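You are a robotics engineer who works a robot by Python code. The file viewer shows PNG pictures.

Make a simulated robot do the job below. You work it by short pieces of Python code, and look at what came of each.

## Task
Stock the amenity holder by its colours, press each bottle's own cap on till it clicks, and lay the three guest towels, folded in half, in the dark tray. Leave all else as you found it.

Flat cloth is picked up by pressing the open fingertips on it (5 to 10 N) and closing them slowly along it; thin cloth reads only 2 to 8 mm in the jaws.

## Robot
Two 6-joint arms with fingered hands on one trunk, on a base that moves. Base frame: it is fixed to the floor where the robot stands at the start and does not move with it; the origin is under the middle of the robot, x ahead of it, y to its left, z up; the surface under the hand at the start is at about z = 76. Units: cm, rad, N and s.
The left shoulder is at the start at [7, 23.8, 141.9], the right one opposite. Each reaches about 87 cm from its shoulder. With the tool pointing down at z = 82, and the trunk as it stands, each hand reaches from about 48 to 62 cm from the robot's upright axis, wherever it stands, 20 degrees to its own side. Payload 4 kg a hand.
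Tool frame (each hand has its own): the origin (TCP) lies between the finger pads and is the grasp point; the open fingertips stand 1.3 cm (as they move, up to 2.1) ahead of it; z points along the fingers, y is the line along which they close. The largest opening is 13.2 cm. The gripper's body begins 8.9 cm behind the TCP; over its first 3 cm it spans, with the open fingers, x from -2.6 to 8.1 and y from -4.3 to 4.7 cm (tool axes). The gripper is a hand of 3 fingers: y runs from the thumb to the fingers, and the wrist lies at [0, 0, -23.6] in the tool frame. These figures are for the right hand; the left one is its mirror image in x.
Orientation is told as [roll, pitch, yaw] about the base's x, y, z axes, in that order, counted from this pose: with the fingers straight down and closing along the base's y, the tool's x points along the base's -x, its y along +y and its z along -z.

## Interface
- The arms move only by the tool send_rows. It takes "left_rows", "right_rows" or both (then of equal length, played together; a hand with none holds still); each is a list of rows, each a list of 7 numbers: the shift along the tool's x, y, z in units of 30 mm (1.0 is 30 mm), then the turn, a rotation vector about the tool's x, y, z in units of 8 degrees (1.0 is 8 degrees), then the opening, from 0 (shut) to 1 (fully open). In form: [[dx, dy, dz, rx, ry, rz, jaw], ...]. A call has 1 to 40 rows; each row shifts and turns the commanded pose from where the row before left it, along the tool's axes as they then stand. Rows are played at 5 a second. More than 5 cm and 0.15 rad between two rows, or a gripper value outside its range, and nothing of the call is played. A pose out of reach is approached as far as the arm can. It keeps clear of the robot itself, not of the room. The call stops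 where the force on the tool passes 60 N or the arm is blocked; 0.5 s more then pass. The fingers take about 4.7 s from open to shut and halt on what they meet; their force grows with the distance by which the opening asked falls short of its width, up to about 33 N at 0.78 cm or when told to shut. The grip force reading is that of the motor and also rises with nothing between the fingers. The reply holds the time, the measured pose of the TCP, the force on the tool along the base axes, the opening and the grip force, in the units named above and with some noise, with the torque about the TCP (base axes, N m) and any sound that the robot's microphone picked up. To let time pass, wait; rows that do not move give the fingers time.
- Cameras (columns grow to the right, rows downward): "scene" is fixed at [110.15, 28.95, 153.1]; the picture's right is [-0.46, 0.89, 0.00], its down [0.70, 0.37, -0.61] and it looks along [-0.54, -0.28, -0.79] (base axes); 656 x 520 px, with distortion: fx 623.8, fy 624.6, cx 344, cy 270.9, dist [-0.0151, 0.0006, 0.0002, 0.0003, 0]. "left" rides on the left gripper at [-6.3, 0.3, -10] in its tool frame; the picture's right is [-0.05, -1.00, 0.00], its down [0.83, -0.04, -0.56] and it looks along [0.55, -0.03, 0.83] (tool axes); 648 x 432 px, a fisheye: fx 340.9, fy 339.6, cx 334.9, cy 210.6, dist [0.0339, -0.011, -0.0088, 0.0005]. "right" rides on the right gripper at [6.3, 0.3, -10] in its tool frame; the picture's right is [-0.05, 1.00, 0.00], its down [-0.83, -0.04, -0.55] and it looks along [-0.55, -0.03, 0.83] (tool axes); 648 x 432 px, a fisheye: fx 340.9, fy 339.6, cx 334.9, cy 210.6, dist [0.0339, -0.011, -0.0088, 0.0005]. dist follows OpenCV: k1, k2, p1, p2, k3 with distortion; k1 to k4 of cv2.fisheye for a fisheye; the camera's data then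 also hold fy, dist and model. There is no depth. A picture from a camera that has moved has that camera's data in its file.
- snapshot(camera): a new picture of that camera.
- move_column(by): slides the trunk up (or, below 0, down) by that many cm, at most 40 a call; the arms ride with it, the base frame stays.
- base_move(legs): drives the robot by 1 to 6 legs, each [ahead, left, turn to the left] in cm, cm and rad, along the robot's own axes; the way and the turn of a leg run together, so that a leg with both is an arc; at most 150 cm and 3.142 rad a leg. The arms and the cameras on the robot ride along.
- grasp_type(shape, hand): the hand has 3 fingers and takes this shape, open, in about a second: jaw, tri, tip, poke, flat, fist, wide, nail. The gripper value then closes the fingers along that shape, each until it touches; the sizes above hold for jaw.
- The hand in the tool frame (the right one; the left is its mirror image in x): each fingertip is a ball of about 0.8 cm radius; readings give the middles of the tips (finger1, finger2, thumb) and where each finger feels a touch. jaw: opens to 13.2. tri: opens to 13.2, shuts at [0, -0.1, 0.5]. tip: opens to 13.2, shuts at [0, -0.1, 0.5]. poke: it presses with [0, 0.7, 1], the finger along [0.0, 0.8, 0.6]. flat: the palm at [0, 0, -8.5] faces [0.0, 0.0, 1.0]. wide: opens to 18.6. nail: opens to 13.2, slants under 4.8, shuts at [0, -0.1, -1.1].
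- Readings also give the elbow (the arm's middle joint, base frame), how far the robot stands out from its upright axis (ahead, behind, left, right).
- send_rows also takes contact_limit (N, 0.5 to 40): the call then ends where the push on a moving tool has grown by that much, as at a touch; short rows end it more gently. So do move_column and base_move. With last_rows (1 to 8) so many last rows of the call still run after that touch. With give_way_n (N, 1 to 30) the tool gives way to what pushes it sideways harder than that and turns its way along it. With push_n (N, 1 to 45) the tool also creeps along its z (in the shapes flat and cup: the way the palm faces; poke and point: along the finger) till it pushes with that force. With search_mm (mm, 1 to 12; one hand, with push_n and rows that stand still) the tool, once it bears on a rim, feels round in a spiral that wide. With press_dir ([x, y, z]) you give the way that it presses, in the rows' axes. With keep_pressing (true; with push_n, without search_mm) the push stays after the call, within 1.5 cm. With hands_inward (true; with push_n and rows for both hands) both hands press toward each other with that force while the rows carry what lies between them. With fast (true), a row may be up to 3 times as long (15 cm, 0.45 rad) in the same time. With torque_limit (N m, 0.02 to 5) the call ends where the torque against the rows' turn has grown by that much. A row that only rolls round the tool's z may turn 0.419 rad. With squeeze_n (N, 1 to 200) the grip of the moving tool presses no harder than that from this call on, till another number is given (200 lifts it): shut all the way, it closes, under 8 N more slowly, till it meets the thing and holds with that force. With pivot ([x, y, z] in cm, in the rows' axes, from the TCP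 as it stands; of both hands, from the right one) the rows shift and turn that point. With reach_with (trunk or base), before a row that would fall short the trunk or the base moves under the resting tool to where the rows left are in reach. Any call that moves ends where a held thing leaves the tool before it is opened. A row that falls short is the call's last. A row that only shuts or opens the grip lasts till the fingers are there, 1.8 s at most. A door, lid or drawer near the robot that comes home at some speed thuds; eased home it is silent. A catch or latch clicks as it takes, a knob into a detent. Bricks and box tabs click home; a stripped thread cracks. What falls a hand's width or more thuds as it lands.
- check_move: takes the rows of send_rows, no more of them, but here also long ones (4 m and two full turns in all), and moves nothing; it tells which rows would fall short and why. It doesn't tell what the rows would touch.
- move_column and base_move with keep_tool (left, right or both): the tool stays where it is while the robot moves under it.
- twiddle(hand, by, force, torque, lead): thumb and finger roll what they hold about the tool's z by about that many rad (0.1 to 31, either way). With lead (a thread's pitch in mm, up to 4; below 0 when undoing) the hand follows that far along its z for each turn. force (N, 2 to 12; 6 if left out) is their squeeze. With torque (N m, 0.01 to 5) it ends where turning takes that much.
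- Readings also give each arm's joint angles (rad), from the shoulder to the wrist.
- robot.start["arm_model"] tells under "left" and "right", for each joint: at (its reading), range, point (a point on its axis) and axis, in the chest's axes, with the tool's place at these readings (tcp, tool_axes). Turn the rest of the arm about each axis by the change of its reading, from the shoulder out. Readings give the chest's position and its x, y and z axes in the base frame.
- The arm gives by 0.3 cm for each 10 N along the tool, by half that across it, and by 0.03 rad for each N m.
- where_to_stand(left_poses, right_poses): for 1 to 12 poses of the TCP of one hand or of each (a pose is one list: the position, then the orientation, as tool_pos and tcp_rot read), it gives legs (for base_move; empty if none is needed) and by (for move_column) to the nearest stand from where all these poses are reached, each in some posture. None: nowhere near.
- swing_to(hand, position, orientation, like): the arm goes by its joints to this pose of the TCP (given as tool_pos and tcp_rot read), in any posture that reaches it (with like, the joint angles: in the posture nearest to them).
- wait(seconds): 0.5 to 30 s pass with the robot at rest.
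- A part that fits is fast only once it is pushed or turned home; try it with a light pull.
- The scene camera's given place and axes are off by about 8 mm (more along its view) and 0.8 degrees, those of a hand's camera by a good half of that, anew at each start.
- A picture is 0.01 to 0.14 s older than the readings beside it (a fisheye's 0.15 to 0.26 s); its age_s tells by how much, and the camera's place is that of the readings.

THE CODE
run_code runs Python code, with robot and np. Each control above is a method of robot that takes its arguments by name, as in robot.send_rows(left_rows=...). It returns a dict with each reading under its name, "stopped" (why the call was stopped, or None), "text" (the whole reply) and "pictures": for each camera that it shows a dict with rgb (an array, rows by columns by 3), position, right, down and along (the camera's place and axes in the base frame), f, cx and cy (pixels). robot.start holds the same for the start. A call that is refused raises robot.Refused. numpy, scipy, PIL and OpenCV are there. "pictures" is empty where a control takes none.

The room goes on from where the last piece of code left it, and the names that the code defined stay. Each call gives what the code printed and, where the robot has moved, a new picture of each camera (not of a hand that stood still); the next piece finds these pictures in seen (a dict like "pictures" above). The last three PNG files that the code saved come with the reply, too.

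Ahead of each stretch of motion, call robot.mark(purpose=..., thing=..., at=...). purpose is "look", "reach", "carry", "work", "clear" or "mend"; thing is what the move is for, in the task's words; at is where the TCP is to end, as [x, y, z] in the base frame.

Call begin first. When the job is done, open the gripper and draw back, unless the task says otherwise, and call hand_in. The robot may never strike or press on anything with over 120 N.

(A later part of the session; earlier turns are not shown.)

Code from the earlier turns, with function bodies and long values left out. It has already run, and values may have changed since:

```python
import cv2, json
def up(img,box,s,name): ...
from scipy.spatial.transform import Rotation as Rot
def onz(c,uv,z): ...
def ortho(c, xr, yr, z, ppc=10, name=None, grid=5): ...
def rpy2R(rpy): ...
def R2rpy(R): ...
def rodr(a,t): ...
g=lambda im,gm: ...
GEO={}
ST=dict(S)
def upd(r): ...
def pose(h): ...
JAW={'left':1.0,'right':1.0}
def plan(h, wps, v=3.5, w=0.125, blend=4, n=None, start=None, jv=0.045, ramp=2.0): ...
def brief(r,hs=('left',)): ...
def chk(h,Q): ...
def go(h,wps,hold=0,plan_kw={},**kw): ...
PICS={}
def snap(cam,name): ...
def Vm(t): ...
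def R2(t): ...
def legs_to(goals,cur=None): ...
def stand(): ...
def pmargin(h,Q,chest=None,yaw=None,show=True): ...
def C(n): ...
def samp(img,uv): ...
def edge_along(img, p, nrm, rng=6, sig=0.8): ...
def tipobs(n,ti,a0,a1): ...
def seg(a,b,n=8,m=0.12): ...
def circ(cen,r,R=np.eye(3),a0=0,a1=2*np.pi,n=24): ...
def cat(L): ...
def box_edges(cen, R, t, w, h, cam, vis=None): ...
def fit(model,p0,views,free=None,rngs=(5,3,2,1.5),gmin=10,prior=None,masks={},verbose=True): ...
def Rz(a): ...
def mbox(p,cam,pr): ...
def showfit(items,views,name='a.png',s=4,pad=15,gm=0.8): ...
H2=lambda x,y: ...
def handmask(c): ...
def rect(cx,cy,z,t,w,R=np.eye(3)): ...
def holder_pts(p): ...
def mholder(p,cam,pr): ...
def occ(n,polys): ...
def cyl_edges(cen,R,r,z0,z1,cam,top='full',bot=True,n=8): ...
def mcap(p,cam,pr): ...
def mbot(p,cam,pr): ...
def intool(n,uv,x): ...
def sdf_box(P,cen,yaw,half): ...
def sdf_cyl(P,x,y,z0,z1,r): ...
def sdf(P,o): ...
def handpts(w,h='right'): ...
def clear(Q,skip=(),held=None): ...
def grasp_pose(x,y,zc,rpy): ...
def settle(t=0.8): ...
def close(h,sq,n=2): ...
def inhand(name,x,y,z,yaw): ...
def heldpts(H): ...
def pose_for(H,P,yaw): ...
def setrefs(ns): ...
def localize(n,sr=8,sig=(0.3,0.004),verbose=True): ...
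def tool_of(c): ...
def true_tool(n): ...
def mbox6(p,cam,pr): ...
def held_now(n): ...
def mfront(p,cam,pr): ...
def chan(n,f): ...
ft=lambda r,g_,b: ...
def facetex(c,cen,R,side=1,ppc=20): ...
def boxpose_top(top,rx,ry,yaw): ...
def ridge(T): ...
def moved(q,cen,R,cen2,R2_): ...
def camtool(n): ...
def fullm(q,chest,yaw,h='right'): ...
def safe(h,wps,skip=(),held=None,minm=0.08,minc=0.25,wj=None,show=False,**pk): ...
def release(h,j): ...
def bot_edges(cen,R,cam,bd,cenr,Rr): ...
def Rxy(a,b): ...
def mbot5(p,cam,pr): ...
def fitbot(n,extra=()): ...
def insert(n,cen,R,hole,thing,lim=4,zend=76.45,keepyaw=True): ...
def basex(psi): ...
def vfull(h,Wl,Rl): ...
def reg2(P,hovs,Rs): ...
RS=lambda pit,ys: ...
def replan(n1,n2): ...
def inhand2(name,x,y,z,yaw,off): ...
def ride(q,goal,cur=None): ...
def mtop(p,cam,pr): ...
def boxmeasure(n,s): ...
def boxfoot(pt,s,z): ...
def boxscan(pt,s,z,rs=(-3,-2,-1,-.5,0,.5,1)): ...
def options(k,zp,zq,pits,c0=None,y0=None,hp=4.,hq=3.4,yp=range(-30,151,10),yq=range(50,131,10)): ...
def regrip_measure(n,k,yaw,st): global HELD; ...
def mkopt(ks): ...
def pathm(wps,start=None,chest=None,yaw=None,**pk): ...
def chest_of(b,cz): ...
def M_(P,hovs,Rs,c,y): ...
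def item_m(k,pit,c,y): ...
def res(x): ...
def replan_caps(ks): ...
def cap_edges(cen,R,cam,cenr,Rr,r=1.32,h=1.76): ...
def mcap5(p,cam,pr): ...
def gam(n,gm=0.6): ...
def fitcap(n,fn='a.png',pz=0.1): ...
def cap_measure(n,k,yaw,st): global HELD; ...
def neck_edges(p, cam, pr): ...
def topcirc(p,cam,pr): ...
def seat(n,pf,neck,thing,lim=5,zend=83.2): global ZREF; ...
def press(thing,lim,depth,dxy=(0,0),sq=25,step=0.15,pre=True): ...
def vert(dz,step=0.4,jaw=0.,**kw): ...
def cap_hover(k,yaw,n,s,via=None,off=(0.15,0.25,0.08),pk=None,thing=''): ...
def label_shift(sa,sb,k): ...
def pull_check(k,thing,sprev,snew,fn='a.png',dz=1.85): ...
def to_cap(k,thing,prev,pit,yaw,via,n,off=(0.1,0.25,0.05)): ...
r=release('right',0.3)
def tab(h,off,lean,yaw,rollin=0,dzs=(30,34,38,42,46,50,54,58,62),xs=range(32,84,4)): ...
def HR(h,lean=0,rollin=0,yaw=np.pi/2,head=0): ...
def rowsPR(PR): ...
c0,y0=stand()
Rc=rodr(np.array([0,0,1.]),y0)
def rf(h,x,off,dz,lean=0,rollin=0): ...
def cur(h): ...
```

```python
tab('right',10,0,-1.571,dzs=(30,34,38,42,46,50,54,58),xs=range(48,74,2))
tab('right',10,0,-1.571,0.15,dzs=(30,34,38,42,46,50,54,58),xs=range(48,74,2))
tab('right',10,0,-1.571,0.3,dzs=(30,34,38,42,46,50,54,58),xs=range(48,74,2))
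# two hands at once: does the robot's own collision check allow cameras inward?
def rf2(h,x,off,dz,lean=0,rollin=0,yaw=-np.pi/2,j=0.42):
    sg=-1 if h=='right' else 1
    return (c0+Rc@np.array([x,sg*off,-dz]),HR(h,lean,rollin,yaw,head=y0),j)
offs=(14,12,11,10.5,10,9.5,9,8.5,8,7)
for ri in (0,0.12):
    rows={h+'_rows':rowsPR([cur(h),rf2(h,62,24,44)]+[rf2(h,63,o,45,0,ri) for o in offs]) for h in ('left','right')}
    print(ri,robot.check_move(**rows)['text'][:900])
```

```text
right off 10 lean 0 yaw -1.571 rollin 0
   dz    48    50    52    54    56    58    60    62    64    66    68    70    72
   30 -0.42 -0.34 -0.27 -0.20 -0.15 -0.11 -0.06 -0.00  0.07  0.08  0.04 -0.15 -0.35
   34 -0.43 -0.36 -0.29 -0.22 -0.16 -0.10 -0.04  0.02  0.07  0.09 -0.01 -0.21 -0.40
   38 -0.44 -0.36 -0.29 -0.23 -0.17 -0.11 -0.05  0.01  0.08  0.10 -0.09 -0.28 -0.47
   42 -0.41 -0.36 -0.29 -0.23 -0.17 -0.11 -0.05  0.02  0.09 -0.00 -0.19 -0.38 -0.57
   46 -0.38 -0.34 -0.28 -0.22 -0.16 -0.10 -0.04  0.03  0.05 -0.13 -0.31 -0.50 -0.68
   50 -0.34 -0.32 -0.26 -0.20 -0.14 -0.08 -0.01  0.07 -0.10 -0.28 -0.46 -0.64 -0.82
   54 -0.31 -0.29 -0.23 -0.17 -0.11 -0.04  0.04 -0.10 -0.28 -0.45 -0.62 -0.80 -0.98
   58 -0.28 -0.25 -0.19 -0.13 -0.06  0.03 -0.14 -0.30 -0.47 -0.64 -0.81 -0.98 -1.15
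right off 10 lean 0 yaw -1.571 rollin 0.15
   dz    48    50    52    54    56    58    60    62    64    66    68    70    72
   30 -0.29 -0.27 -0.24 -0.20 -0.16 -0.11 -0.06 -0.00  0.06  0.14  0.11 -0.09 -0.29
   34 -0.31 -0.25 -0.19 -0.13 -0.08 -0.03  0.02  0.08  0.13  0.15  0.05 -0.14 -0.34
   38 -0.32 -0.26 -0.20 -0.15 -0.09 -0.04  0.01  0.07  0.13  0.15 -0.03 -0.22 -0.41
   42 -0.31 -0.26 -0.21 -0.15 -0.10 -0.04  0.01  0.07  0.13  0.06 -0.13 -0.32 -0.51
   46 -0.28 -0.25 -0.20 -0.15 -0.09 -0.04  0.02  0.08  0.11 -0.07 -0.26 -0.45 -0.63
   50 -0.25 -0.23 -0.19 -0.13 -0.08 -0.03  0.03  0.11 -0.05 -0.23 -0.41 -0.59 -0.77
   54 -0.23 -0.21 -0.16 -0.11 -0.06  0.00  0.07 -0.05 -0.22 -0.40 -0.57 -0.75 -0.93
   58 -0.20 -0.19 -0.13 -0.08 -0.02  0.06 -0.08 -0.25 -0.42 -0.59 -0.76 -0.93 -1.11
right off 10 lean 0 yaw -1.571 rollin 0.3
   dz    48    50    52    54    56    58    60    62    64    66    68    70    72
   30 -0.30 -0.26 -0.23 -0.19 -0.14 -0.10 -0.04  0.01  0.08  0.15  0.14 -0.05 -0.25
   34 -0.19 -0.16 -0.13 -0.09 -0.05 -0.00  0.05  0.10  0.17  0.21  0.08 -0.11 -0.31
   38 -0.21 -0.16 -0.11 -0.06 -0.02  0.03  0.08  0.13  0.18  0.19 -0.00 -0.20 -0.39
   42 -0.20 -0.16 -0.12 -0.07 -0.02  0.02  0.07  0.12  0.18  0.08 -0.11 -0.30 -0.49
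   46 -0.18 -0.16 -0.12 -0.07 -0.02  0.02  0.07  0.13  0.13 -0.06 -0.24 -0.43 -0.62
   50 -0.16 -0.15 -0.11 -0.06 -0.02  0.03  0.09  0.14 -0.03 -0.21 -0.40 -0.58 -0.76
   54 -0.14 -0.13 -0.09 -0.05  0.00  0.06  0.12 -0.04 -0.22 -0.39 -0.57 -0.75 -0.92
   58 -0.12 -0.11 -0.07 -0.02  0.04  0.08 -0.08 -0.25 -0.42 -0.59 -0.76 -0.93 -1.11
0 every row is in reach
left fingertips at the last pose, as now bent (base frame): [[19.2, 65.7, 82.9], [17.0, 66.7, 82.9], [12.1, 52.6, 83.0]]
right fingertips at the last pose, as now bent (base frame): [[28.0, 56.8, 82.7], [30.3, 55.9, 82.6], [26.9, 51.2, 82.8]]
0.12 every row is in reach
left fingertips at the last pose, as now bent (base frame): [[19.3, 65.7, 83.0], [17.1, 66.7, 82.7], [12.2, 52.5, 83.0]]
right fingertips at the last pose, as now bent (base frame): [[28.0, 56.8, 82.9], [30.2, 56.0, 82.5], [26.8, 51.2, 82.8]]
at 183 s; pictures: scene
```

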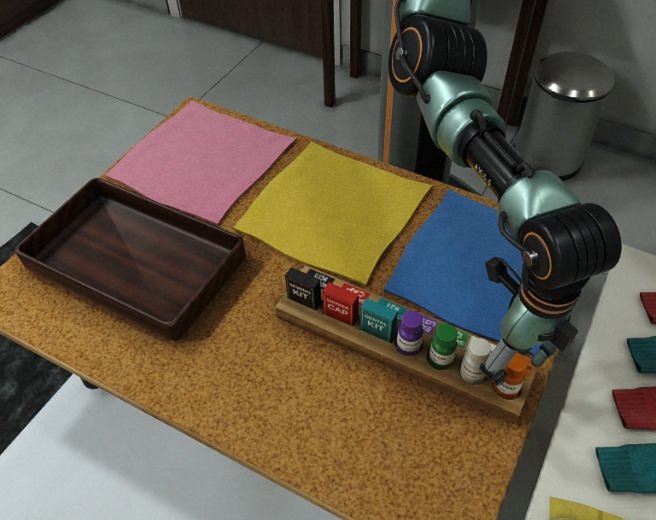

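```python
snap('left','l1')
from PIL import Image
Image.fromarray(PICS['l1']['rgb']).save('b.png')
im=ortho(C('l1'),(-50,45),(-10,80),2.0,ppc=8,name='a.png',grid=10)
print(list(PICS.keys()))
```

```text
['s0', 'r0', 'l0', 'r1', 'r2', 'l2', 'r3', 'r4', 'r5', 'r6', 's6', 'r7', 's7', 's8', 'r9', 'r10', 's10', 'r11', 'r12', 'r13', 's13', 'r14', 'r15', 'r16', 's16', 'r17', 'r18', 'r19', 's19', 'r20', 'r21', 'r22', 's22', 'r23', 'r24', 'r25', 's25', 'r26', 'r27', 'r28', 's28', 'r29', 's29', 'r30', 's30', 'r31', 's31', 's32', 'r32', 'r33', 's33', 'r34', 'r35', 's35', 'r36', 's36', 's37', 'r38', 'r39', 'r40', 's40', 'r41', 's41', 's42', 's43', 'r44', 'r45', 'r46', 's46', 'r47', 's47', 's48', 's49', 'l1']
at 183 s; pictures: b.png, a.png
```

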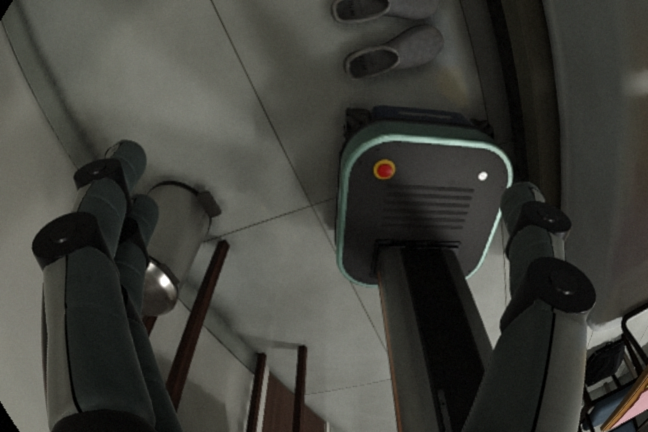

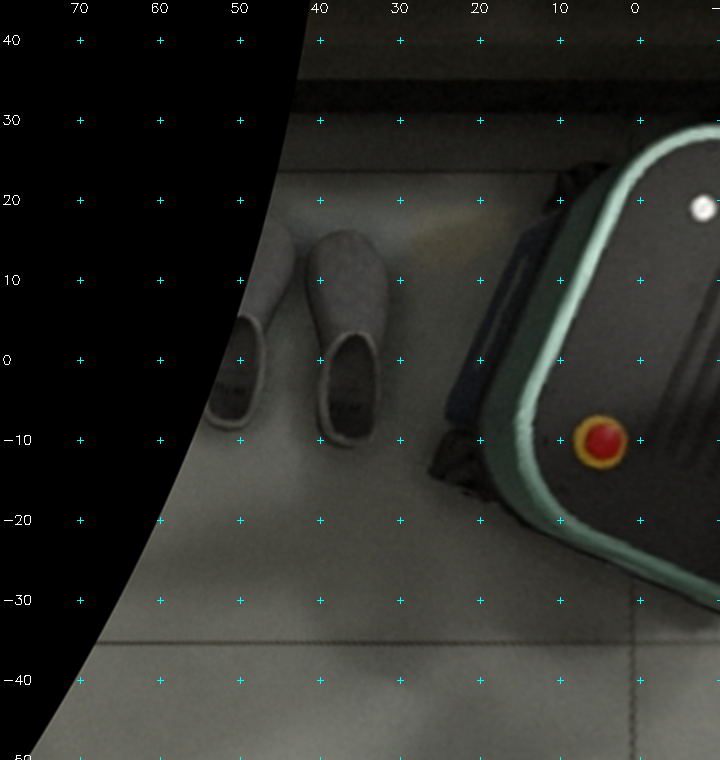

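```python
c=C('l1')
for nm,uv in (('post',(222,243)),('pedal',(213,205)),('can',(190,186)),('post2',(262,353)),('post3',(302,346)),('wall',(100,170)),('wall2',(240,350))):
    print(nm,np.round(onz(c,uv,0),1))
def outline(pic,col,z=76.5,box=((26,60),(-50,37)),ppc=20):
    im=ortho(C(pic),box[0],box[1],z,ppc=ppc,grid=0)
    hsv=cv2.cvtColor(cv2.GaussianBlur(im,(0,0),2),cv2.COLOR_RGB2HSV).astype(int)
    H,S,V=hsv[...,0],hsv[...,1],hsv[...,2]
    m={'blue':(H>95)&(H<118)&(S>120)&(V>50),'yellow':(H>21)&(H<34)&(S>130)&(V>80),'pink':((H>155)|(H<2))&(S>50)&(S<150)&(V>110)}[col]
    m=cv2.morphologyEx(m.astype(np.uint8),cv2.MORPH_OPEN,np.ones((9,9),np.uint8))
    n,lab,st,_=cv2.connectedComponentsWithStats(m);k=1+st[1:,4].argmax();m=(lab==k)
    return m,im,(lambda r,c:(box[0][1]-r/ppc,box[1][1]-c/ppc))
TW={}
for col,pics in (('blue',['s0','s6','s7']),('yellow',['s49','s0']),('pink',['s49'])):
  for p in pics:
    m,im,f=outline(p,col);rr,cc=np.nonzero(m);X,Y=f(rr,cc)
    print(col,p,'area %.0f'%(m.sum()/400),'centre %.2f %.2f'%(X.mean(),Y.mean()))
    yc=Y.mean();xc=X.mean();o=[]
    for dy in (-11,-10,-5,0,5,10,11):
        s=np.abs(Y-yc-dy)<0.2;o.append('%+d: %.1f..%.1f (%.2f)'%(dy,X[s].min(),X[s].max(),(X[s].min()+X[s].max())/2) if s.any() else '-')
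    print('   ',' | '.join(o));s=np.abs(X-xc)<1;print('    y range at mid %.2f %.2f'%(Y[s].min(),Y[s].max()))
im=ortho(C('s0'),(25,62),(-50,38),76.5,ppc=11,name='a.png',grid=5)
```

```text
post [-72.8  -3.4   0. ]
pedal [-66.9  11.9   0. ]
can [-70.5  21.2   0. ]
post2 [-94.3 -71.7   0. ]
post3 [-72.2 -71.8   0. ]
wall [-100.5   40.8    0. ]
wall2 [-104.1  -66.3    0. ]
blue s0 area 607 centre 44.39 20.81
    -11: 31.4..56.2 (43.80) | -10: 31.6..56.2 (43.88) | -5: 32.1..56.6 (44.35) | +0: 32.1..57.1 (44.65) | +5: 32.2..57.0 (44.60) | +10: 32.1..56.6 (44.38) | +11: 32.0..56.7 (44.35)
    y range at mid 8.10 33.20
blue s6 area 138 centre 50.59 13.56
    - | - | -5: 40.4..56.1 (48.27) | +0: 44.5..56.3 (50.38) | +5: 49.0..57.1 (53.08) | - | -
    y range at mid 8.25 19.70
blue s7 area 406 centre 45.07 24.79
    -11: 53.5..56.3 (54.88) | -10: 52.9..56.5 (54.65) | -5: 32.1..57.1 (44.62) | +0: 32.2..57.0 (44.65) | +5: 32.2..56.7 (44.48) | - | -
    y range at mid 15.65 33.15
yellow s49 area 625 centre 44.28 -6.98
    -11: 31.1..56.3 (43.72) | -10: 31.3..56.3 (43.80) | -5: 31.9..56.8 (44.33) | +0: 31.8..57.2 (44.52) | +5: 32.0..57.0 (44.48) | +10: 31.9..56.7 (44.28) | +11: 31.8..56.6 (44.17)
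    y range at mid -19.90 5.65
yellow s0 area 625 centre 44.28 -6.98
    -11: 31.1..56.3 (43.72) | -10: 31.3..56.3 (43.80) | -5: 31.9..56.8 (44.30) | +0: 31.9..57.2 (44.55) | +5: 32.0..57.0 (44.52) | +10: 31.9..56.6 (44.25) | +11: 31.8..56.6 (44.23)
    y range at mid -19.90 5.70
pink s49 area 617 centre 44.42 -34.70
    -11: 31.4..56.2 (43.83) | -10: 31.5..56.3 (43.90) | -5: 32.1..56.9 (44.48) | +0: 32.1..57.2 (44.67) | +5: 32.2..57.0 (44.60) | +10: 32.0..56.8 (44.40) | +11: 31.9..56.8 (44.35)
    y range at mid -47.75 -22.20
at 183 s; pictures: a.png
```

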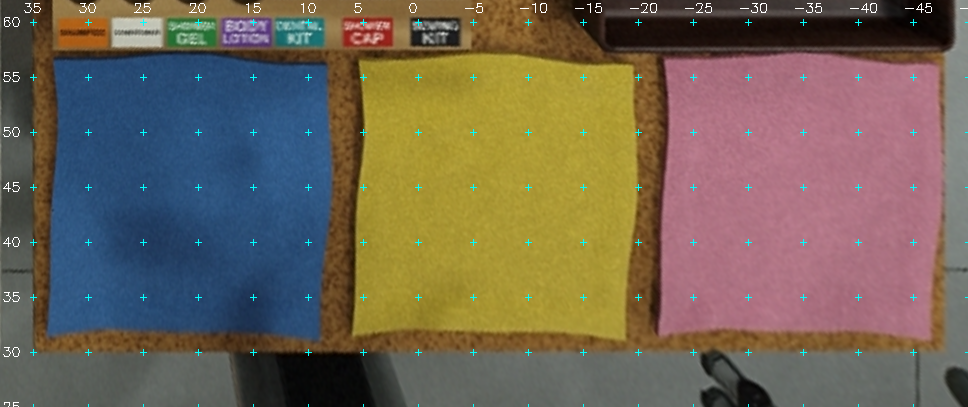

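```python
def hm(h,p,R,chest,yaw):
    Rc=rodr(np.array([0,0,1.]),yaw);z=R[:,2]
    m,j7=vfull(h,(((np.array(p)-23.63*z-chest))@Rc)[None],(Rc.T@R)[None]);return float(m[0])
print(hm('right',[63,-10,85],HR('right',0,0,-np.pi/2),np.array([0,0,130.]),0),hm('left',[63,10,85],HR('left',0,0,-np.pi/2),np.array([0,0,130.]),0))
from scipy.optimize import minimize
PB={'left':np.array([44.4,30.8]),'right':np.array([43.9,10.5])}
def marg(v,ri=(0,0),zs=(77.3,83),det=False):
    bx,by,ps,cz=v;ch=np.array([bx,by,cz])+np.r_[R2(ps)@np.array([0.4,0.25]),0]
    ms=[hm(h,np.r_[PB[h],z],HR(h,0,r_,-np.pi/2),ch,ps) for h,r_ in zip(('left','right'),ri) for z in zs]
    cy=by+24*np.sin(ps)+22*np.cos(ps)
    if det: return np.round(ms,3),cy
    return -min(ms)+0.05*max(0,cy-29.5)
print('chest offset',R2(-1.158)@(np.array(ST['chest position'][:2])-np.array(ST['robot x, y, heading'][:2])))
for ri in ((0,0),(0,0.1),(0.1,0.1),(0,0.2)):
    best=min((minimize(marg,[-16+np.random.randn(),1+np.random.randn(),0.3+0.05*np.random.randn(),120+2*np.random.randn()],args=(ri,),method='Nelder-Mead') for _ in range(6)),key=lambda o:o.fun)
    print(ri,best.x.round(2),marg(best.x,ri,zs=(77.3,83,88,92),det=True))
```

```text
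0.06581074729012032 0.06650804154386764
chest offset [0.37 0.32]
(0, 0) [-18.8    1.55   0.26 111.52] (array([ 0.01,  0.08,  0.1 ,  0.08,  0.01,  0.01, -0.09, -0.15]), np.float64(28.944999213142644))
(0, 0.1) [-20.03   2.98   0.21 110.44] (array([ 0.03,  0.09,  0.1 ,  0.07,  0.04,  0.03, -0.05, -0.11]), np.float64(29.499997389768865))
(0.1, 0.1) [-19.     0.75   0.24 110.18] (array([ 0.01,  0.07,  0.08,  0.06,  0.01,  0.01, -0.08, -0.14]), np.float64(27.87683444926149))
(0, 0.2) [-19.84   1.84   0.21 109.8 ] (array([ 0.05,  0.1 ,  0.1 ,  0.05,  0.05,  0.05, -0.04, -0.1 ]), np.float64(28.392404780714514))
at 183 s; pictures: none, as the robot has not moved
```

```python
for h,off,dz,xs in (('left',9,34,(64,66,67,67.5,68,68.5,69,70)),('right',12,34,(65,63,62,61,60,59,58,57)),('right',12,38,(65,63,62,61,60,59,58,57)),('right',12,28,(65,63,62,61,60,59,58,57)),('left',9,38,(64,66,67,67.5,68,68.5,69,70))):
    PR=[cur(h),rf2(h,62,24,44),rf2(h,65,off,dz)]+[rf2(h,x,off,dz) for x in xs]
    t=robot.check_move(**{h+'_rows':rowsPR(PR)})['text']
    print(h,off,dz,[(i+1,round(hm(h,p,R,c0,y0),2)) for i,(p,R,j) in enumerate(PR[1:])]);print('   ',t.split('\n')[0][:260])
```

```text
left 9 34 [(1, 0.25), (2, 0.07), (3, 0.06), (4, 0.08), (5, 0.06), (6, 0.01), (7, -0.03), (8, -0.08), (9, -0.13), (10, -0.23)]
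    left hand would fall short: row 9, 10 (row 9: the arm is stretched; short by 0.7 cm and 0.0 rad; no clear posture reaches the last pose from here; it does with the base 7.1 cm ahead and -7.1 to the left; it does with the tool turned by [0.192, -0.489, 0.0] rad
right 12 34 [(1, 0.25), (2, 0.11), (3, 0.11), (4, 0.08), (5, 0.05), (6, 0.03), (7, -0.0), (8, -0.03), (9, -0.06), (10, -0.09)]
    right hand would fall short: row 9, 10 (row 9: joint 5 at its end (1 is at the shoulder); short by 1.0 cm and 0.0 rad; the last pose is in reach with the trunk moved by 20.0 cm; with reach_with the robot looks for a place from which the rows are in reach)
right 12 38 [(1, 0.25), (2, 0.12), (3, 0.12), (4, 0.07), (5, 0.04), (6, 0.01), (7, -0.01), (8, -0.04), (9, -0.07), (10, -0.1)]
    right hand would fall short: row 9, 10 (row 9: the arm would meet the robot's body; short by 0.6 cm and 0.0 rad; the last pose is in reach with the trunk moved by 15.0 cm; with reach_with the robot looks for a place from which the rows are in reach)
right 12 28 [(1, 0.25), (2, 0.04), (3, 0.04), (4, -0.03), (5, -0.06), (6, -0.09), (7, -0.12), (8, -0.14), (9, -0.17), (10, -0.19)]
    right hand would fall short: row 4, 5, 6, 7, 8, 9, 10 (row 4: joint 5 at its end (1 is at the shoulder); short by 0.7 cm and 0.0 rad; no clear posture reaches the last pose from here; it does with the base 7.1 cm ahead and 7.1 to the left and the trunk moved b
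left 9 38 [(1, 0.25), (2, 0.07), (3, 0.06), (4, 0.08), (5, -0.02), (6, -0.06), (7, -0.11), (8, -0.16), (9, -0.21), (10, -0.3)]
    left hand would fall short: row 7, 8, 9, 10 (row 7: the arm is stretched; short by 0.6 cm and 0.0 rad; no clear posture reaches the last pose from here; it does with the base 7.1 cm ahead and -7.1 to the left; it does with the tool turned by [0.192, -0.489, 0.
at 183 s; pictures: scene
```

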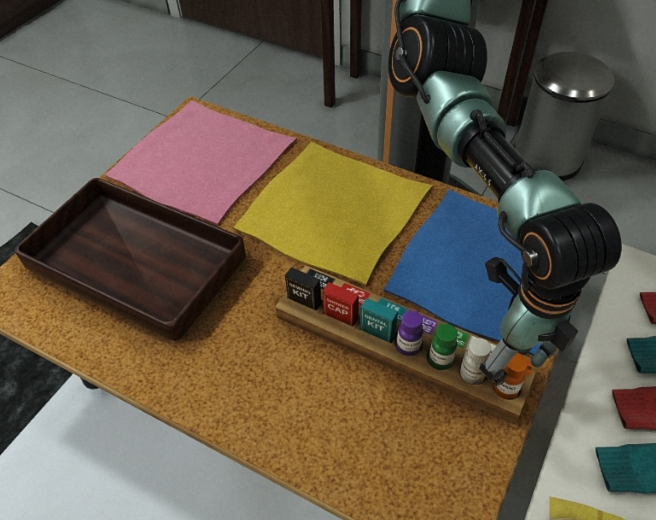

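```python
def marg2(v,cz,ri=(0,0),zs=(77.3,82.5),det=False):
    bx,by,ps=v;ch=np.array([bx,by,cz])+np.r_[R2(ps)@np.array([0.35,0.25]),0]
    ms=[hm(h,np.r_[PB[h],z],HR(h,0,r_,-np.pi/2),ch,ps) for h,r_ in zip(('left','right'),ri) for z in zs]
    cy=by+24*np.sin(ps)+22*np.cos(ps)
    if det: return np.round(ms,3),round(cy,1)
    return -min(ms)+0.1*max(0,cy-30.3)
for ri in ((0,0),(0.05,0.08)):
  for cz in (111,113,115,117,119,122,125,128):
    best=min((minimize(marg2,[-18+np.random.randn(),3+np.random.randn(),0.2+0.03*np.random.randn()],args=(cz,ri),method='Nelder-Mead') for _ in range(3)),key=lambda o:o.fun)
    print(ri,cz,best.x.round(3),marg2(best.x,cz,ri,det=True))
print(ST['stands out'],ST['right_fingertips'],ST['right_shape'])
```

```text
(0, 0) 111 [-19.46   3.35   0.23] (array([0.02, 0.08, 0.03, 0.02]), np.float64(30.3))
(0, 0) 113 [-19.26   3.44   0.23] (array([0.01, 0.09, 0.01, 0.01]), np.float64(30.3))
(0, 0) 115 [-19.26   3.69   0.21] (array([0.01, 0.1 , 0.01, 0.01]), np.float64(30.3))
(0, 0) 117 [-19.15   3.93   0.2 ] (array([0.  , 0.11, 0.  , 0.  ]), np.float64(30.3))
(0, 0) 119 [-19.19   4.33   0.18] (array([-0.01,  0.12,  0.01, -0.01]), np.float64(30.3))
(0, 0) 122 [-19.     4.87   0.15] (array([-0.02,  0.14,  0.  , -0.02]), np.float64(30.3))
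(0, 0) 125 [-18.46   5.38   0.13] (array([-0.02,  0.16, -0.03, -0.03]), np.float64(30.3))
(0, 0) 128 [-17.4    5.23   0.14] (array([-0.05,  0.15, -0.05, -0.05]), np.float64(30.3))
(0.05, 0.08) 111 [-19.69   3.69   0.21] (array([0.03, 0.1 , 0.04, 0.03]), np.float64(30.3))
(0.05, 0.08) 113 [-19.75   3.95   0.2 ] (array([0.03, 0.11, 0.03, 0.03]), np.float64(30.3))
(0.05, 0.08) 115 [-19.74   4.21   0.19] (array([0.02, 0.12, 0.02, 0.02]), np.float64(30.3))
(0.05, 0.08) 117 [-19.62   4.44   0.17] (array([0.01, 0.13, 0.01, 0.01]), np.float64(30.3))
(0.05, 0.08) 119 [-19.63   4.83   0.16] (array([0.01, 0.14, 0.02, 0.01]), np.float64(30.3))
(0.05, 0.08) 122 [-19.49   5.43   0.13] (array([-0.  ,  0.15,  0.02, -0.  ]), np.float64(30.3))
(0.05, 0.08) 125 [-18.89   5.77   0.11] (array([-0.02,  0.16, -0.02, -0.02]), np.float64(30.3))
(0.05, 0.08) 128 [-17.79   5.71   0.11] (array([-0.04,  0.16, -0.04, -0.04]), np.float64(30.3))
[62.0, 25.0, 33.0, 57.0] [[1.18, 2.75, 0.49], [-1.26, 2.85, 0.62], [-0.04, -2.78, 0.47]] jaw
at 183 s; pictures: none, as the robot has not moved
```

```python
YW=-np.pi/2
wpsR=[[64.7,30.3,89.2,0,0,1.08,0.3],[55,22,88.5,0,0,0.0,0.36],[43.9,10.5,82.8,0,0,YW,0.42]]
ok=safe('right',wpsR,skip=('oc',),show=True,v=3.2,w=0.14,blend=2.5)
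GB=(-18.9,3.6,0.215)
goals=[(-14,-2.5,0.68),GB];legs=legs_to(goals)
def basepath(goals,cur=None,n=10):
    cur=np.array(ST['robot x, y, heading'] if cur is None else cur,float);out=[]
    for gl in goals:
        gl=np.array(gl,float);t=gl[2]-cur[2];u=np.linalg.solve(Vm(t),R2(-cur[2])@(gl[:2]-cur[:2]))
        for s in np.linspace(0,1,n): out.append(np.r_[cur[:2]+R2(cur[2])@Vm(t*s)@u*s,cur[2]+t*s])
        cur=gl
    return np.array(out)
def chestb(b,cz): return np.r_[b[:2]+R2(b[2])@np.array([0.35,0.25]),cz]
for gs in (goals,[GB]):
    B=basepath(gs)
    print([round(hm('right',[43.9,10.5,82.8],HR('right',0,0,YW),chestb(b,128.3),b[2]),2) for b in B])
    print([tuple((b[:2]+R2(b[2])@np.array([24,22])).round(0)) for b in B])
print([round(hm('right',[43.9,10.5,82.8],HR('right',0,0,YW),chestb(np.array(GB),cz),GB[2]),2) for cz in (128,125,122,119,116,115)])
print(marg2(GB,115,det=True))
```

```text
m [0.33 0.31 0.25 0.19 0.16 0.15 0.14 0.13 0.14 0.15 0.16 0.19 0.22 0.25 0.29 0.33 0.38 0.43 0.43 0.4  0.36 0.34 0.34] 
 roll [0.51 0.52 0.54 0.57 0.59 0.61 0.64 0.66 0.69 0.72 0.75 0.78 0.81 0.84 0.87 0.91 0.94 0.97 1.01 1.04 1.08 1.1  1.11] 
 pitch [ 0.7   0.7   0.67  0.6   0.53  0.46  0.4   0.33  0.27  0.21  0.15  0.09  0.03 -0.03 -0.09 -0.15 -0.21 -0.27 -0.34 -0.4  -0.46 -0.51 -0.52] 
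 d [60. 60. 59. 56. 55. 53. 52. 50. 49. 47. 46. 45. 44. 43. 41. 40. 39. 39. 38. 37. 36. 35. 35.] 
 wp [1.67 1.69 1.75 1.81 1.84 1.85 1.86 1.87 1.86 1.85 1.84 1.81 1.78 1.75 1.71 1.67 1.62 1.57 1.52 1.47 1.42 1.39 1.37] 
 j7 [-1.8 -1.8 -1.8 -1.6 -1.4 -1.2 -1.  -0.8 -0.6 -0.4 -0.3 -0.1  0.1  0.3  0.4  0.6  0.8  1.   1.2  1.3  1.5  1.6  1.7] 
 elbow z min 105.4
rows 22 margin 0.13 {'ob': 0.86, 'wc': 1.91, 'wb': 2.05} every row is in reach OK
legs [[-7.25, 7.82, -0.48], [-1.79, 7.69, -0.47]] box max x 26.3 max y 30.5
[0.34, 0.4, 0.28, 0.19, 0.13, 0.1, 0.09, 0.09, 0.11, 0.13, 0.13, 0.12, 0.1, 0.07, 0.06, 0.04, 0.03, 0.02, 0.02, 0.02]
[(np.float64(-14.0), np.float64(29.0)), (np.float64(-13.0), np.float64(29.0)), (np.float64(-13.0), np.float64(30.0)), (np.float64(-12.0), np.float64(30.0)), (np.float64(-12.0), np.float64(30.0)), (np.float64(-11.0), np.float64(30.0)), (np.float64(-11.0), np.float64(30.0)), (np.float64(-10.0), np.float64(30.0)), (np.float64(-10.0), np.float64(30.0)), (np.float64(-9.0), np.float64(30.0)), (np.float64(-9.0), np.float64(30.0)), (np.float64(-8.0), np.float64(30.0)), (np.float64(-7.0), np.float64(30.0)), (np.float64(-6.0), np.float64(30.0)), (np.float64(-5.0), np.float64(30.0)), (np.float64(-4.0), np.float64(31.0)), (np.float64(-3.0), np.float64(31.0)), (np.float64(-2.0), np.float64(30.0)), (np.float64(-1.0), np.float64(30.0)), (np.float64(-0.0), np.float64(30.0))]
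[0.34, 0.29, 0.14, 0.08, 0.08, 0.09, 0.04, 0.01, 0.0, 0.02]
[(np.float64(-14.0), np.float64(29.0)), (np.float64(-13.0), np.float64(30.0)), (np.float64(-11.0), np.float64(31.0)), (np.float64(-10.0), np.float64(31.0)), (np.float64(-8.0), np.float64(31.0)), (np.float64(-6.0), np.float64(31.0)), (np.float64(-5.0), np.float64(31.0)), (np.float64(-3.0), np.float64(31.0)), (np.float64(-2.0), np.float64(31.0)), (np.float64(-0.0), np.float64(30.0))]
[0.02, 0.0, -0.01, -0.01, -0.0, -0.0]
(array([ 0.04,  0.14, -0.01,  0.  ]), np.float64(30.2))
at 183 s; pictures: scene
```

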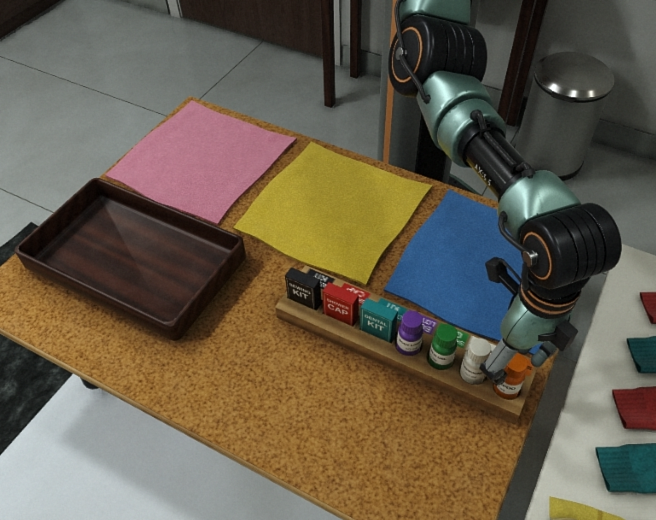

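```python
def RP(h,lean=0,rollin=0,yaw=YW,head=0): return R2rpy(HR(h,lean,rollin,yaw,head))
print(RP('right',0,0.1),RP('right',0.4,0),RP('left',0,0.1))
wpsR=[[64.7,30.3,89.2,0,0,1.08,0.3],[55,21,88.5,0,0,0.0,0.36],list(np.r_[44.2,9.0,82.8,RP('right',0,0.1),0.42])]
assert safe('right',wpsR,skip=('oc',),v=3.2,w=0.14,blend=2.5)
GB=(-19.1,3.6,0.215);goals=[(-14,-2.7,0.68),GB]
B=basepath(goals)
print([round(hm('right',[44.2,9.0,82.8],HR('right',0,0.1,YW),chestb(b,128.3),b[2]),2) for b in B])
robot.mark(purpose="reach",thing="blue towel",at=[43.9,10.5,77.6])
r=go('right',wpsR,plan_kw=dict(v=3.2,w=0.14,blend=2.5))
if not r['stopped']:
    r=upd(robot.base_move(legs=legs_to(goals),keep_tool='right'));brief(r,('left','right'))
    print(r['right_fingertips'],r['left_fingertips'])
```

```text
[ 0.    0.1  -1.57] [ 0.4  -0.   -1.57] [-0.   -0.1  -1.57]
rows 22 margin -0.09 {'ob': 0.86, 'wc': 1.91, 'wb': 2.05} right hand would fall short: row 19, 20, 21 (row 19: the arm can't take that pose from this posture; short by 0.6 cm and 0.07 rad; the last pose is in reach with the trunk moved by 5.0 cm; with reach_with the robot looks for a place from which the rows are in reach) NOT OK
Traceback (most recent call last):
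  File "code103", line 4, in <module>
    assert safe('right',wpsR,skip=('oc',),v=3.2,w=0.14,blend=2.5)
           ~~~~^^^^^^^^^^^^^^^^^^^^^^^^^^^^^^^^^^^^^^^^^^^^^^^^^^
AssertionError
at 183 s; pictures: scene
```

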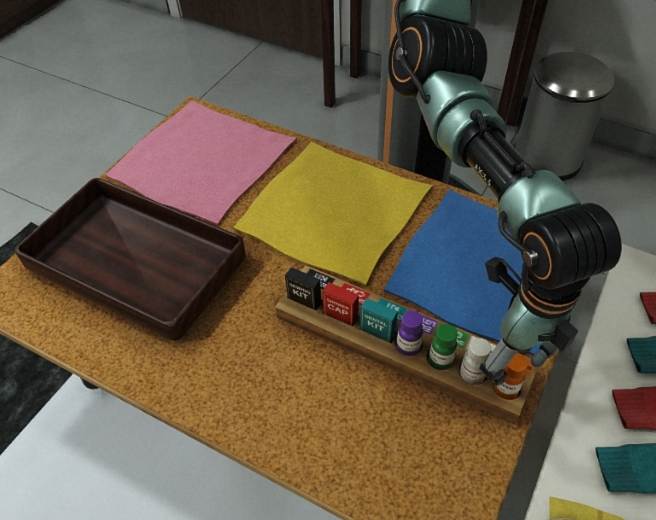

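```python
wpsR=[[64.7,30.3,89.2,0,0,1.08,0.3],[55.5,22,88.5,0,0,0.0,0.36],[45.5,10.5,82.8,0,0,YW,0.42]]
assert safe('right',wpsR,skip=('oc',),v=3.2,w=0.14,blend=2.5)
GB=(-19.1,3.6,0.215);goals=[(-14,-2.7,0.68),GB]
B=basepath(goals,n=20)
ms=[round(hm('right',[45.5,10.5,82.8],HR('right',0,0,YW),chestb(b,128.3),b[2]),2) for b in B];print(ms)
assert min(ms)>0.03
robot.mark(purpose="reach",thing="blue towel",at=[43.9,10.5,77.6])
r=go('right',wpsR,plan_kw=dict(v=3.2,w=0.14,blend=2.5))
if not r['stopped']:
    r=upd(robot.base_move(legs=legs_to(goals),keep_tool='right'));brief(r,('left','right'))
    print(r['right_fingertips'],r['left_fingertips'])
```

```text
rows 22 margin 0.14 {'ob': 0.86, 'wc': 1.91, 'wb': 2.05} every row is in reach OK
[0.34, 0.4, 0.43, 0.37, 0.31, 0.26, 0.22, 0.18, 0.15, 0.13, 0.12, 0.11, 0.1, 0.1, 0.11, 0.11, 0.12, 0.13, 0.14, 0.16, 0.16, 0.17, 0.16, 0.15, 0.14, 0.13, 0.12, 0.12, 0.11, 0.1, 0.1, 0.09, 0.09, 0.09, 0.08, 0.08, 0.09, 0.09, 0.04, -0.02]
Traceback (most recent call last):
  File "code104", line 6, in <module>
    assert min(ms)>0.03
           ^^^^^^^^^^^^
AssertionError
at 183 s; pictures: scene
```

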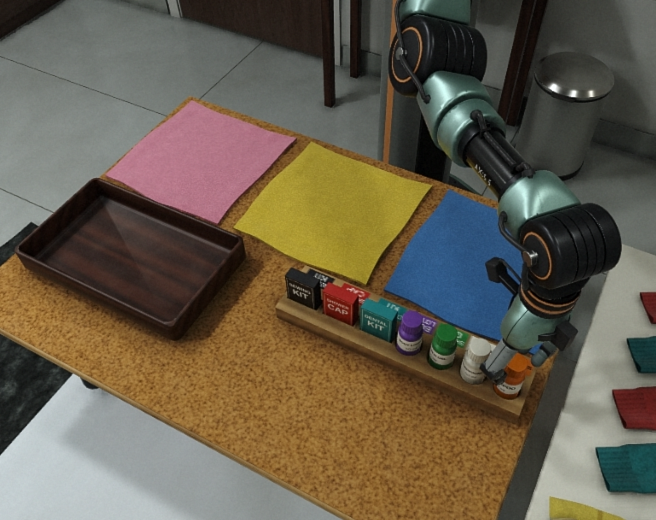

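```python
PR_=[45.2,10.0,85.0]
wpsR=[[64.7,30.3,89.2,0,0,1.08,0.3],[55.5,22,88.5,0,0,0.0,0.36],PR_+[0,0,YW,0.42]]
okk=safe('right',wpsR,skip=('oc',),v=3.2,w=0.14,blend=2.5)
ms=[round(hm('right',PR_,HR('right',0,0,YW),chestb(b,128.3),b[2]),2) for b in B];print(ms)
print([round(hm('right',PR_,HR('right',0,0,YW),chestb(np.array(GB),cz),GB[2]),2) for cz in (128,125,122,119,116,115,114)])
if okk and min(ms)>0.03:
    robot.mark(purpose="reach",thing="blue towel",at=[43.9,10.5,77.6])
    r=go('right',wpsR,plan_kw=dict(v=3.2,w=0.14,blend=2.5))
    if not r['stopped']:
        r=upd(robot.base_move(legs=legs_to(goals),keep_tool='right'));brief(r,('left','right'))
        print(r['right_fingertips'],r['left_fingertips'])
```

```text
rows 22 margin -0.07 {'ob': 0.86, 'wc': 1.91, 'wb': 2.05} right hand would fall short: row 22 (row 22: the arm can't take that pose from this posture; short by 0.4 cm and 0.035 rad; the last pose is in reach with the trunk moved by 5.0 cm; with reach_with the robot looks for a place from which the rows are in reach) NOT OK
[-0.07, 0.27, 0.37, 0.4, 0.31, 0.24, 0.19, 0.15, 0.11, 0.09, 0.07, 0.05, 0.04, 0.04, 0.04, 0.04, 0.05, 0.06, 0.07, 0.08, 0.08, 0.09, 0.11, 0.12, 0.13, 0.13, 0.12, 0.11, 0.1, 0.1, 0.09, 0.08, 0.08, 0.07, 0.07, 0.07, 0.06, 0.06, 0.07, 0.06]
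[0.06, 0.05, 0.04, 0.03, 0.03, 0.03, 0.02]
at 183 s; pictures: scene
```

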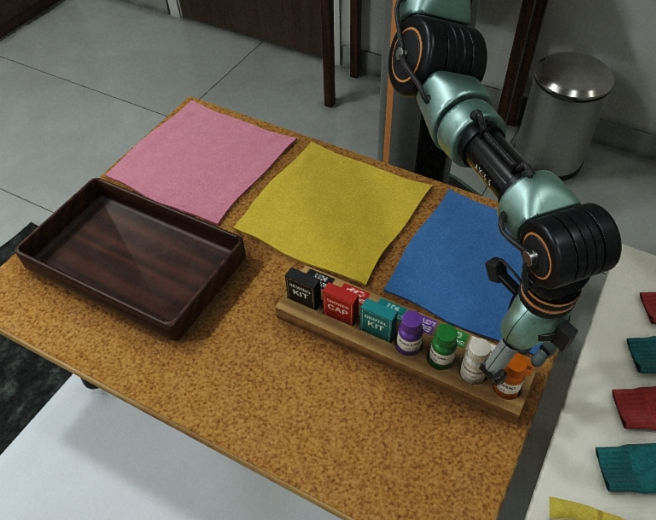

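```python
def hm2(h,p,R,chest,yaw):
    Rc=rodr(np.array([0,0,1.]),yaw);W=(np.array(p)-23.63*R[:,2]-chest)@Rc;v=W-GEO[h]['S']
    d2=v@v;g=(d2/64-abs(v[1]))/15
    return min(hm(h,p,R,chest,yaw),g)
cz0=ST['chest position'][2]
def obj(v,det=False):
    p=v[:3];R=HR('right',v[3],v[4],YW);gs=[(v[5],v[6],0.68),GB];B=basepath(gs,n=8)
    ms=[hm2('right',p,R,chestb(b,cz0),b[2]) for b in B]+[hm2('right',p,R,chestb(np.array(GB),cz),GB[2]) for cz in (124,120,117,114.5)]
    cy=max(b[1]+24*np.sin(b[2])+22*np.cos(b[2]) for b in B)
    if det: return np.round(ms,2),cy
    return -min(min(ms),0.06)+0.003*np.linalg.norm(p-np.array([43.9,10.5,82]))+0.03*np.hypot(v[3],v[4])+0.1*max(0,cy-30.5)+0.1*max(0,81.5-p[2])+0.001*np.hypot(v[5]+13,v[6]+2.5)
best=min((minimize(obj,np.r_[45,11,83,0,0,-14,-2.7]+np.random.randn(7)*[1,1,1,.05,.05,1,.3],method='Nelder-Mead',options=dict(maxfev=700,initial_simplex=None)) for _ in range(4)),key=lambda o:o.fun)
print(best.x.round(3),obj(best.x,True))
```

```text
[ 45.67   8.05  81.59   0.01   0.01 -13.03  -2.47] (array([0.07, 0.39, 0.36, 0.25, 0.18, 0.15, 0.15, 0.17, 0.17, 0.16, 0.13, 0.11, 0.09, 0.08, 0.09, 0.06, 0.07, 0.07, 0.07, 0.06]), np.float64(30.455655454445964))
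at 183 s; pictures: none, as the robot has not moved
```

```python
PR_=[45.6,8.1,81.6]
wpsR=[[64.7,30.3,89.2,0,0,1.08,0.3],[56,22,88.3,0,0,0.0,0.36],[47.5,11,82.5,0,0,-1.3,0.41],PR_+[0,0,YW,0.42]]
okk=safe('right',wpsR,skip=('oc',),v=3.2,w=0.14,blend=2.5)
goals=[(-13.0,-2.5,0.68),GB];B=basepath(goals,n=12)
ms=[round(hm2('right',PR_,HR('right',0,0,YW),chestb(b,128.3),b[2]),2) for b in B];print(ms)
if okk and min(ms)>0.03:
    robot.mark(purpose="reach",thing="blue towel",at=[43.9,10.5,77.6])
    r=go('right',wpsR,plan_kw=dict(v=3.2,w=0.14,blend=2.5))
    if not r['stopped']:
        r=upd(robot.base_move(legs=legs_to(goals),keep_tool='right'));brief(r,('left','right'))
        print(r['right_fingertips'],r['left_fingertips'])
```

```text
rows 22 margin 0.11 {'ob': 0.86, 'wc': 1.91, 'wb': 2.05} every row is in reach OK
[0.13, np.float64(0.32), 0.46, 0.36, 0.27, 0.21, 0.17, 0.15, 0.14, 0.14, 0.14, 0.16, 0.16, 0.17, 0.15, 0.14, 0.12, 0.11, 0.1, 0.09, 0.09, 0.09, 0.1, 0.03]
at 183 s; pictures: scene
```

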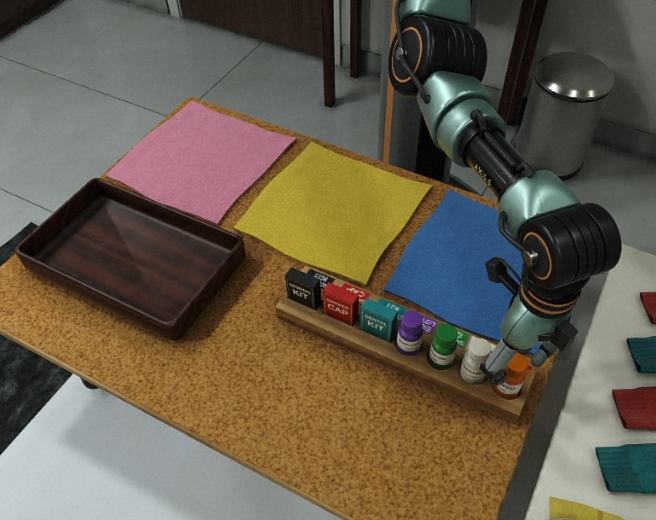

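```python
PR_=[45.3,8.1,81.7]
wpsR=[[64.7,30.3,89.2,0,0,1.08,0.3],[56,22,88.3,0,0,0.0,0.36],[47.5,11,82.5,0,0,-1.3,0.41],PR_+[0,0,YW,0.42]]
okk=safe('right',wpsR,skip=('oc',),v=3.2,w=0.14,blend=2.5,minm=0.05)
ms=[round(hm2('right',PR_,HR('right',0,0,YW),chestb(b,128.3),b[2]),2) for b in B];print(min(ms),ms[-3:])
if okk and min(ms)>0.02:
    robot.mark(purpose="reach",thing="blue towel",at=[43.9,10.5,77.6])
    r=go('right',wpsR,plan_kw=dict(v=3.2,w=0.14,blend=2.5))
    if not r['stopped']:
        r=upd(robot.base_move(legs=legs_to(goals),keep_tool='right'));brief(r,('left','right'))
        print(r['right_fingertips'],r['left_fingertips'])
```

```text
rows 22 margin 0.11 {'ob': 0.86, 'wc': 1.91, 'wb': 2.05} every row is in reach OK
0.06 [0.08, 0.08, 0.06]
right pos [45.35, 8.07, 81.62] rot [0.0, -0.004, -1.571] F [0.3, -0.4, -0.5] T [0.07, 0.05, -0.01] w 5.5 gf 0.0
  t 187.5 stopped: None | base [-3.49, -1.49, 1.158] chest [-3.66, -1.13, 128.29] | right joints allow a turn about the tool's z of: [1.222, -4.712]
legs [[-6.63, 7.01, -0.48], [-2.89, 8.21, -0.47]] box max x 26.3 max y 30.4
left pos [15.35, 37.13, 81.97] rot [0.0, 0.002, 0.216] F [-0.5, 0.0, -0.5] T [-0.02, -0.07, 0.02] w 13.2 gf 0.0
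right pos [45.31, 8.18, 81.68] rot [-0.003, -0.002, -1.567] F [0.5, -0.5, -0.1] T [0.08, 0.09, 0.0] w 5.52 gf 0.0
  t 195.8 stopped: None | base [-19.76, 4.24, 0.223] chest [-19.37, 4.09, 128.29] | 
[[1.2, 3.52, 0.54], [-1.23, 3.53, 0.51], [0.05, -3.71, 0.46]] [[-1.15, 7.39, 0.49], [1.22, 7.4, 0.55], [0.01, -7.48, 0.37]]
at 196 s; pictures: scene, right, left
```

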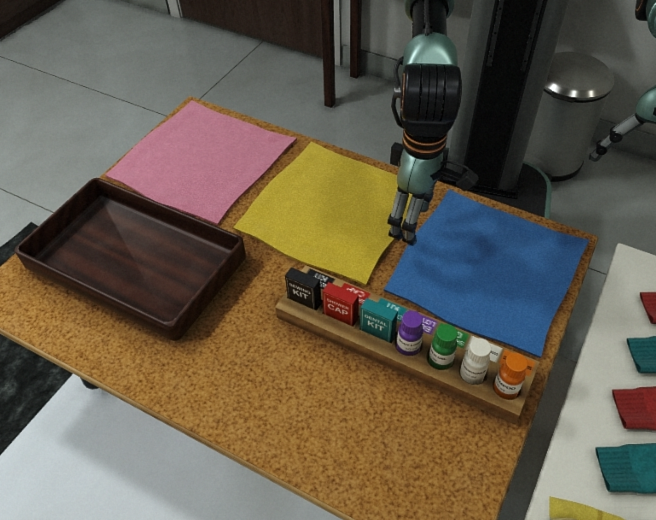

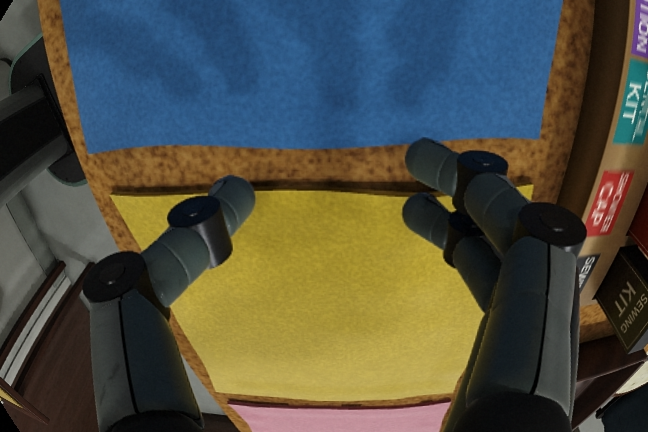

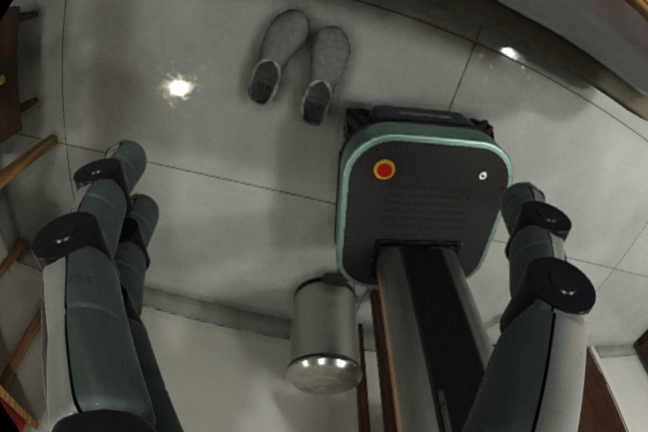

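```python
snap('right','r50');snap('scene','s50')
b=np.array(ST['robot x, y, heading']);chxy=np.array(ST['chest position'][:2])
for cz in (111,113,115,117):
    print(cz,[[round(hm(h,np.r_[PB[h],z],HR(h,0,0,YW),np.r_[chxy,cz],b[2]),3) for z in (77.3,79,82,86)] for h in ('left','right')])
a=ortho(C('r50'),(28,60),(-10,22),76.5,ppc=16,grid=5);bb=ortho(C('s0'),(28,60),(-10,22),76.5,ppc=16,grid=5)
Image.fromarray(np.hstack([a,bb])).save('a.png')
up(g(PICS['r50']['rgb'],0.8),(60,100,330,240),3,'b.png')
```

```text
111 [[0.024, 0.049, 0.082, 0.104], [0.024, 0.021, 0.017, -0.043]]
113 [[-0.011, 0.019, 0.061, 0.096], [0.026, 0.025, 0.019, -0.005]]
115 [[-0.052, -0.017, 0.035, 0.082], [0.025, 0.026, 0.023, 0.017]]
117 [[-0.1, -0.059, 0.002, 0.061], [0.028, 0.025, 0.027, 0.019]]
at 196 s; pictures: a.png, b.png
```

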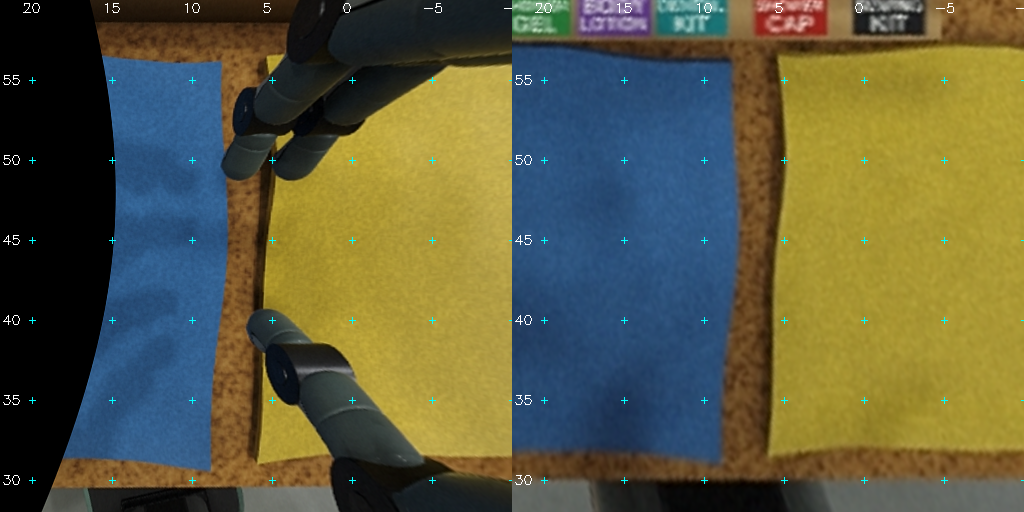

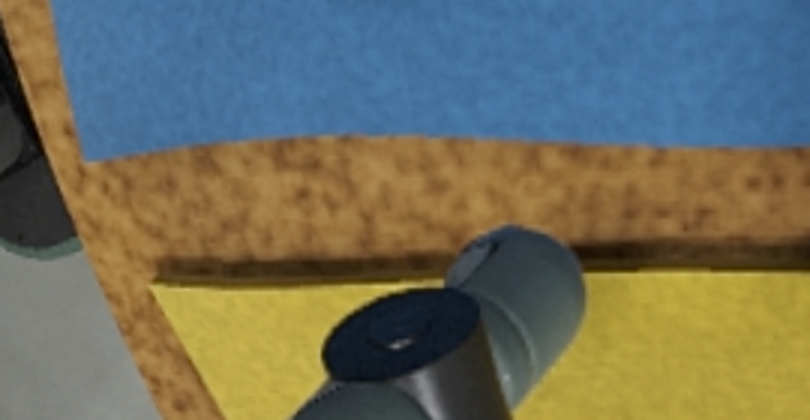

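```python
try: print(localize('r50'))
except Exception as e: print('err',e)
```

```text
no match
None
at 196 s; pictures: none, as the robot has not moved
```

```python
CZ=112.0
def objL(v,det=False):
    p=v[:3];R=HR('left',v[3],v[4],YW)
    ms=[hm2('left',p,R,np.r_[chxy,cz],b[2]) for cz in np.linspace(128.3,CZ,7)]
    if det: return np.round(ms,2)
    return -min(min(ms),0.06)+0.003*np.linalg.norm(p-np.array([44,30.7,82]))+0.03*np.hypot(v[3],v[4])+0.1*max(0,81-p[2])
best=min((minimize(objL,np.r_[40,30,82,0,0]+np.random.randn(5)*[1,1,1,.05,.05],method='Nelder-Mead',options=dict(maxfev=500)) for _ in range(4)),key=lambda o:o.fun)
print(best.x.round(3),objL(best.x,True))
p=pose('right');print([round(hm2('right',p[:3],rpy2R(p[3:]),np.r_[chxy,cz],b[2]),2) for cz in np.linspace(128.3,CZ,7)])
wpsL=[list(np.r_[best.x[:3],RP('left',best.x[3],best.x[4]),0.42])]
Q=plan('left',wpsL,v=3.2,w=0.14);print(len(Q));pmargin('left',Q);print(chk('left',Q))
```

```text
[41.14 30.69 82.99  0.04 -0.02] [0.13 0.12 0.11 0.11 0.11 0.11 0.06]
[0.03, 0.1, 0.09, 0.09, 0.08, 0.08, 0.07]
16
 m [ 0.04  0.04  0.02 -0.01 -0.04 -0.07 -0.08 -0.07 -0.06 -0.04 -0.02  0.    0.04  0.08  0.11  0.13] 
 roll [ 0.03  0.02 -0.01 -0.04 -0.07 -0.1  -0.12 -0.14 -0.15 -0.17 -0.18 -0.18 -0.19 -0.19 -0.19 -0.19] 
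 pitch [0.04 0.05 0.09 0.15 0.2  0.26 0.31 0.37 0.42 0.48 0.55 0.62 0.69 0.78 0.86 0.89] 
 d [41. 42. 43. 44. 46. 48. 49. 51. 52. 54. 56. 57. 59. 61. 62. 62.] 
 wp [1.96 1.96 1.95 1.94 1.93 1.91 1.88 1.86 1.83 1.79 1.75 1.7  1.65 1.58 1.52 1.49] 
 j7 [ 1.6  1.5  1.4  1.3  1.1  1.   0.9  0.7  0.6  0.5  0.4  0.3  0.2  0.  -0.  -0.1] 
 elbow z min 96.5
every row is in reach
left fingertips at the last pose, as now bent (base frame): [[48.5, 29.5, 82.9], [48.5, 31.9, 82.9], [33.6, 30.7, 82.4]]
at 196 s; pictures: scene
```

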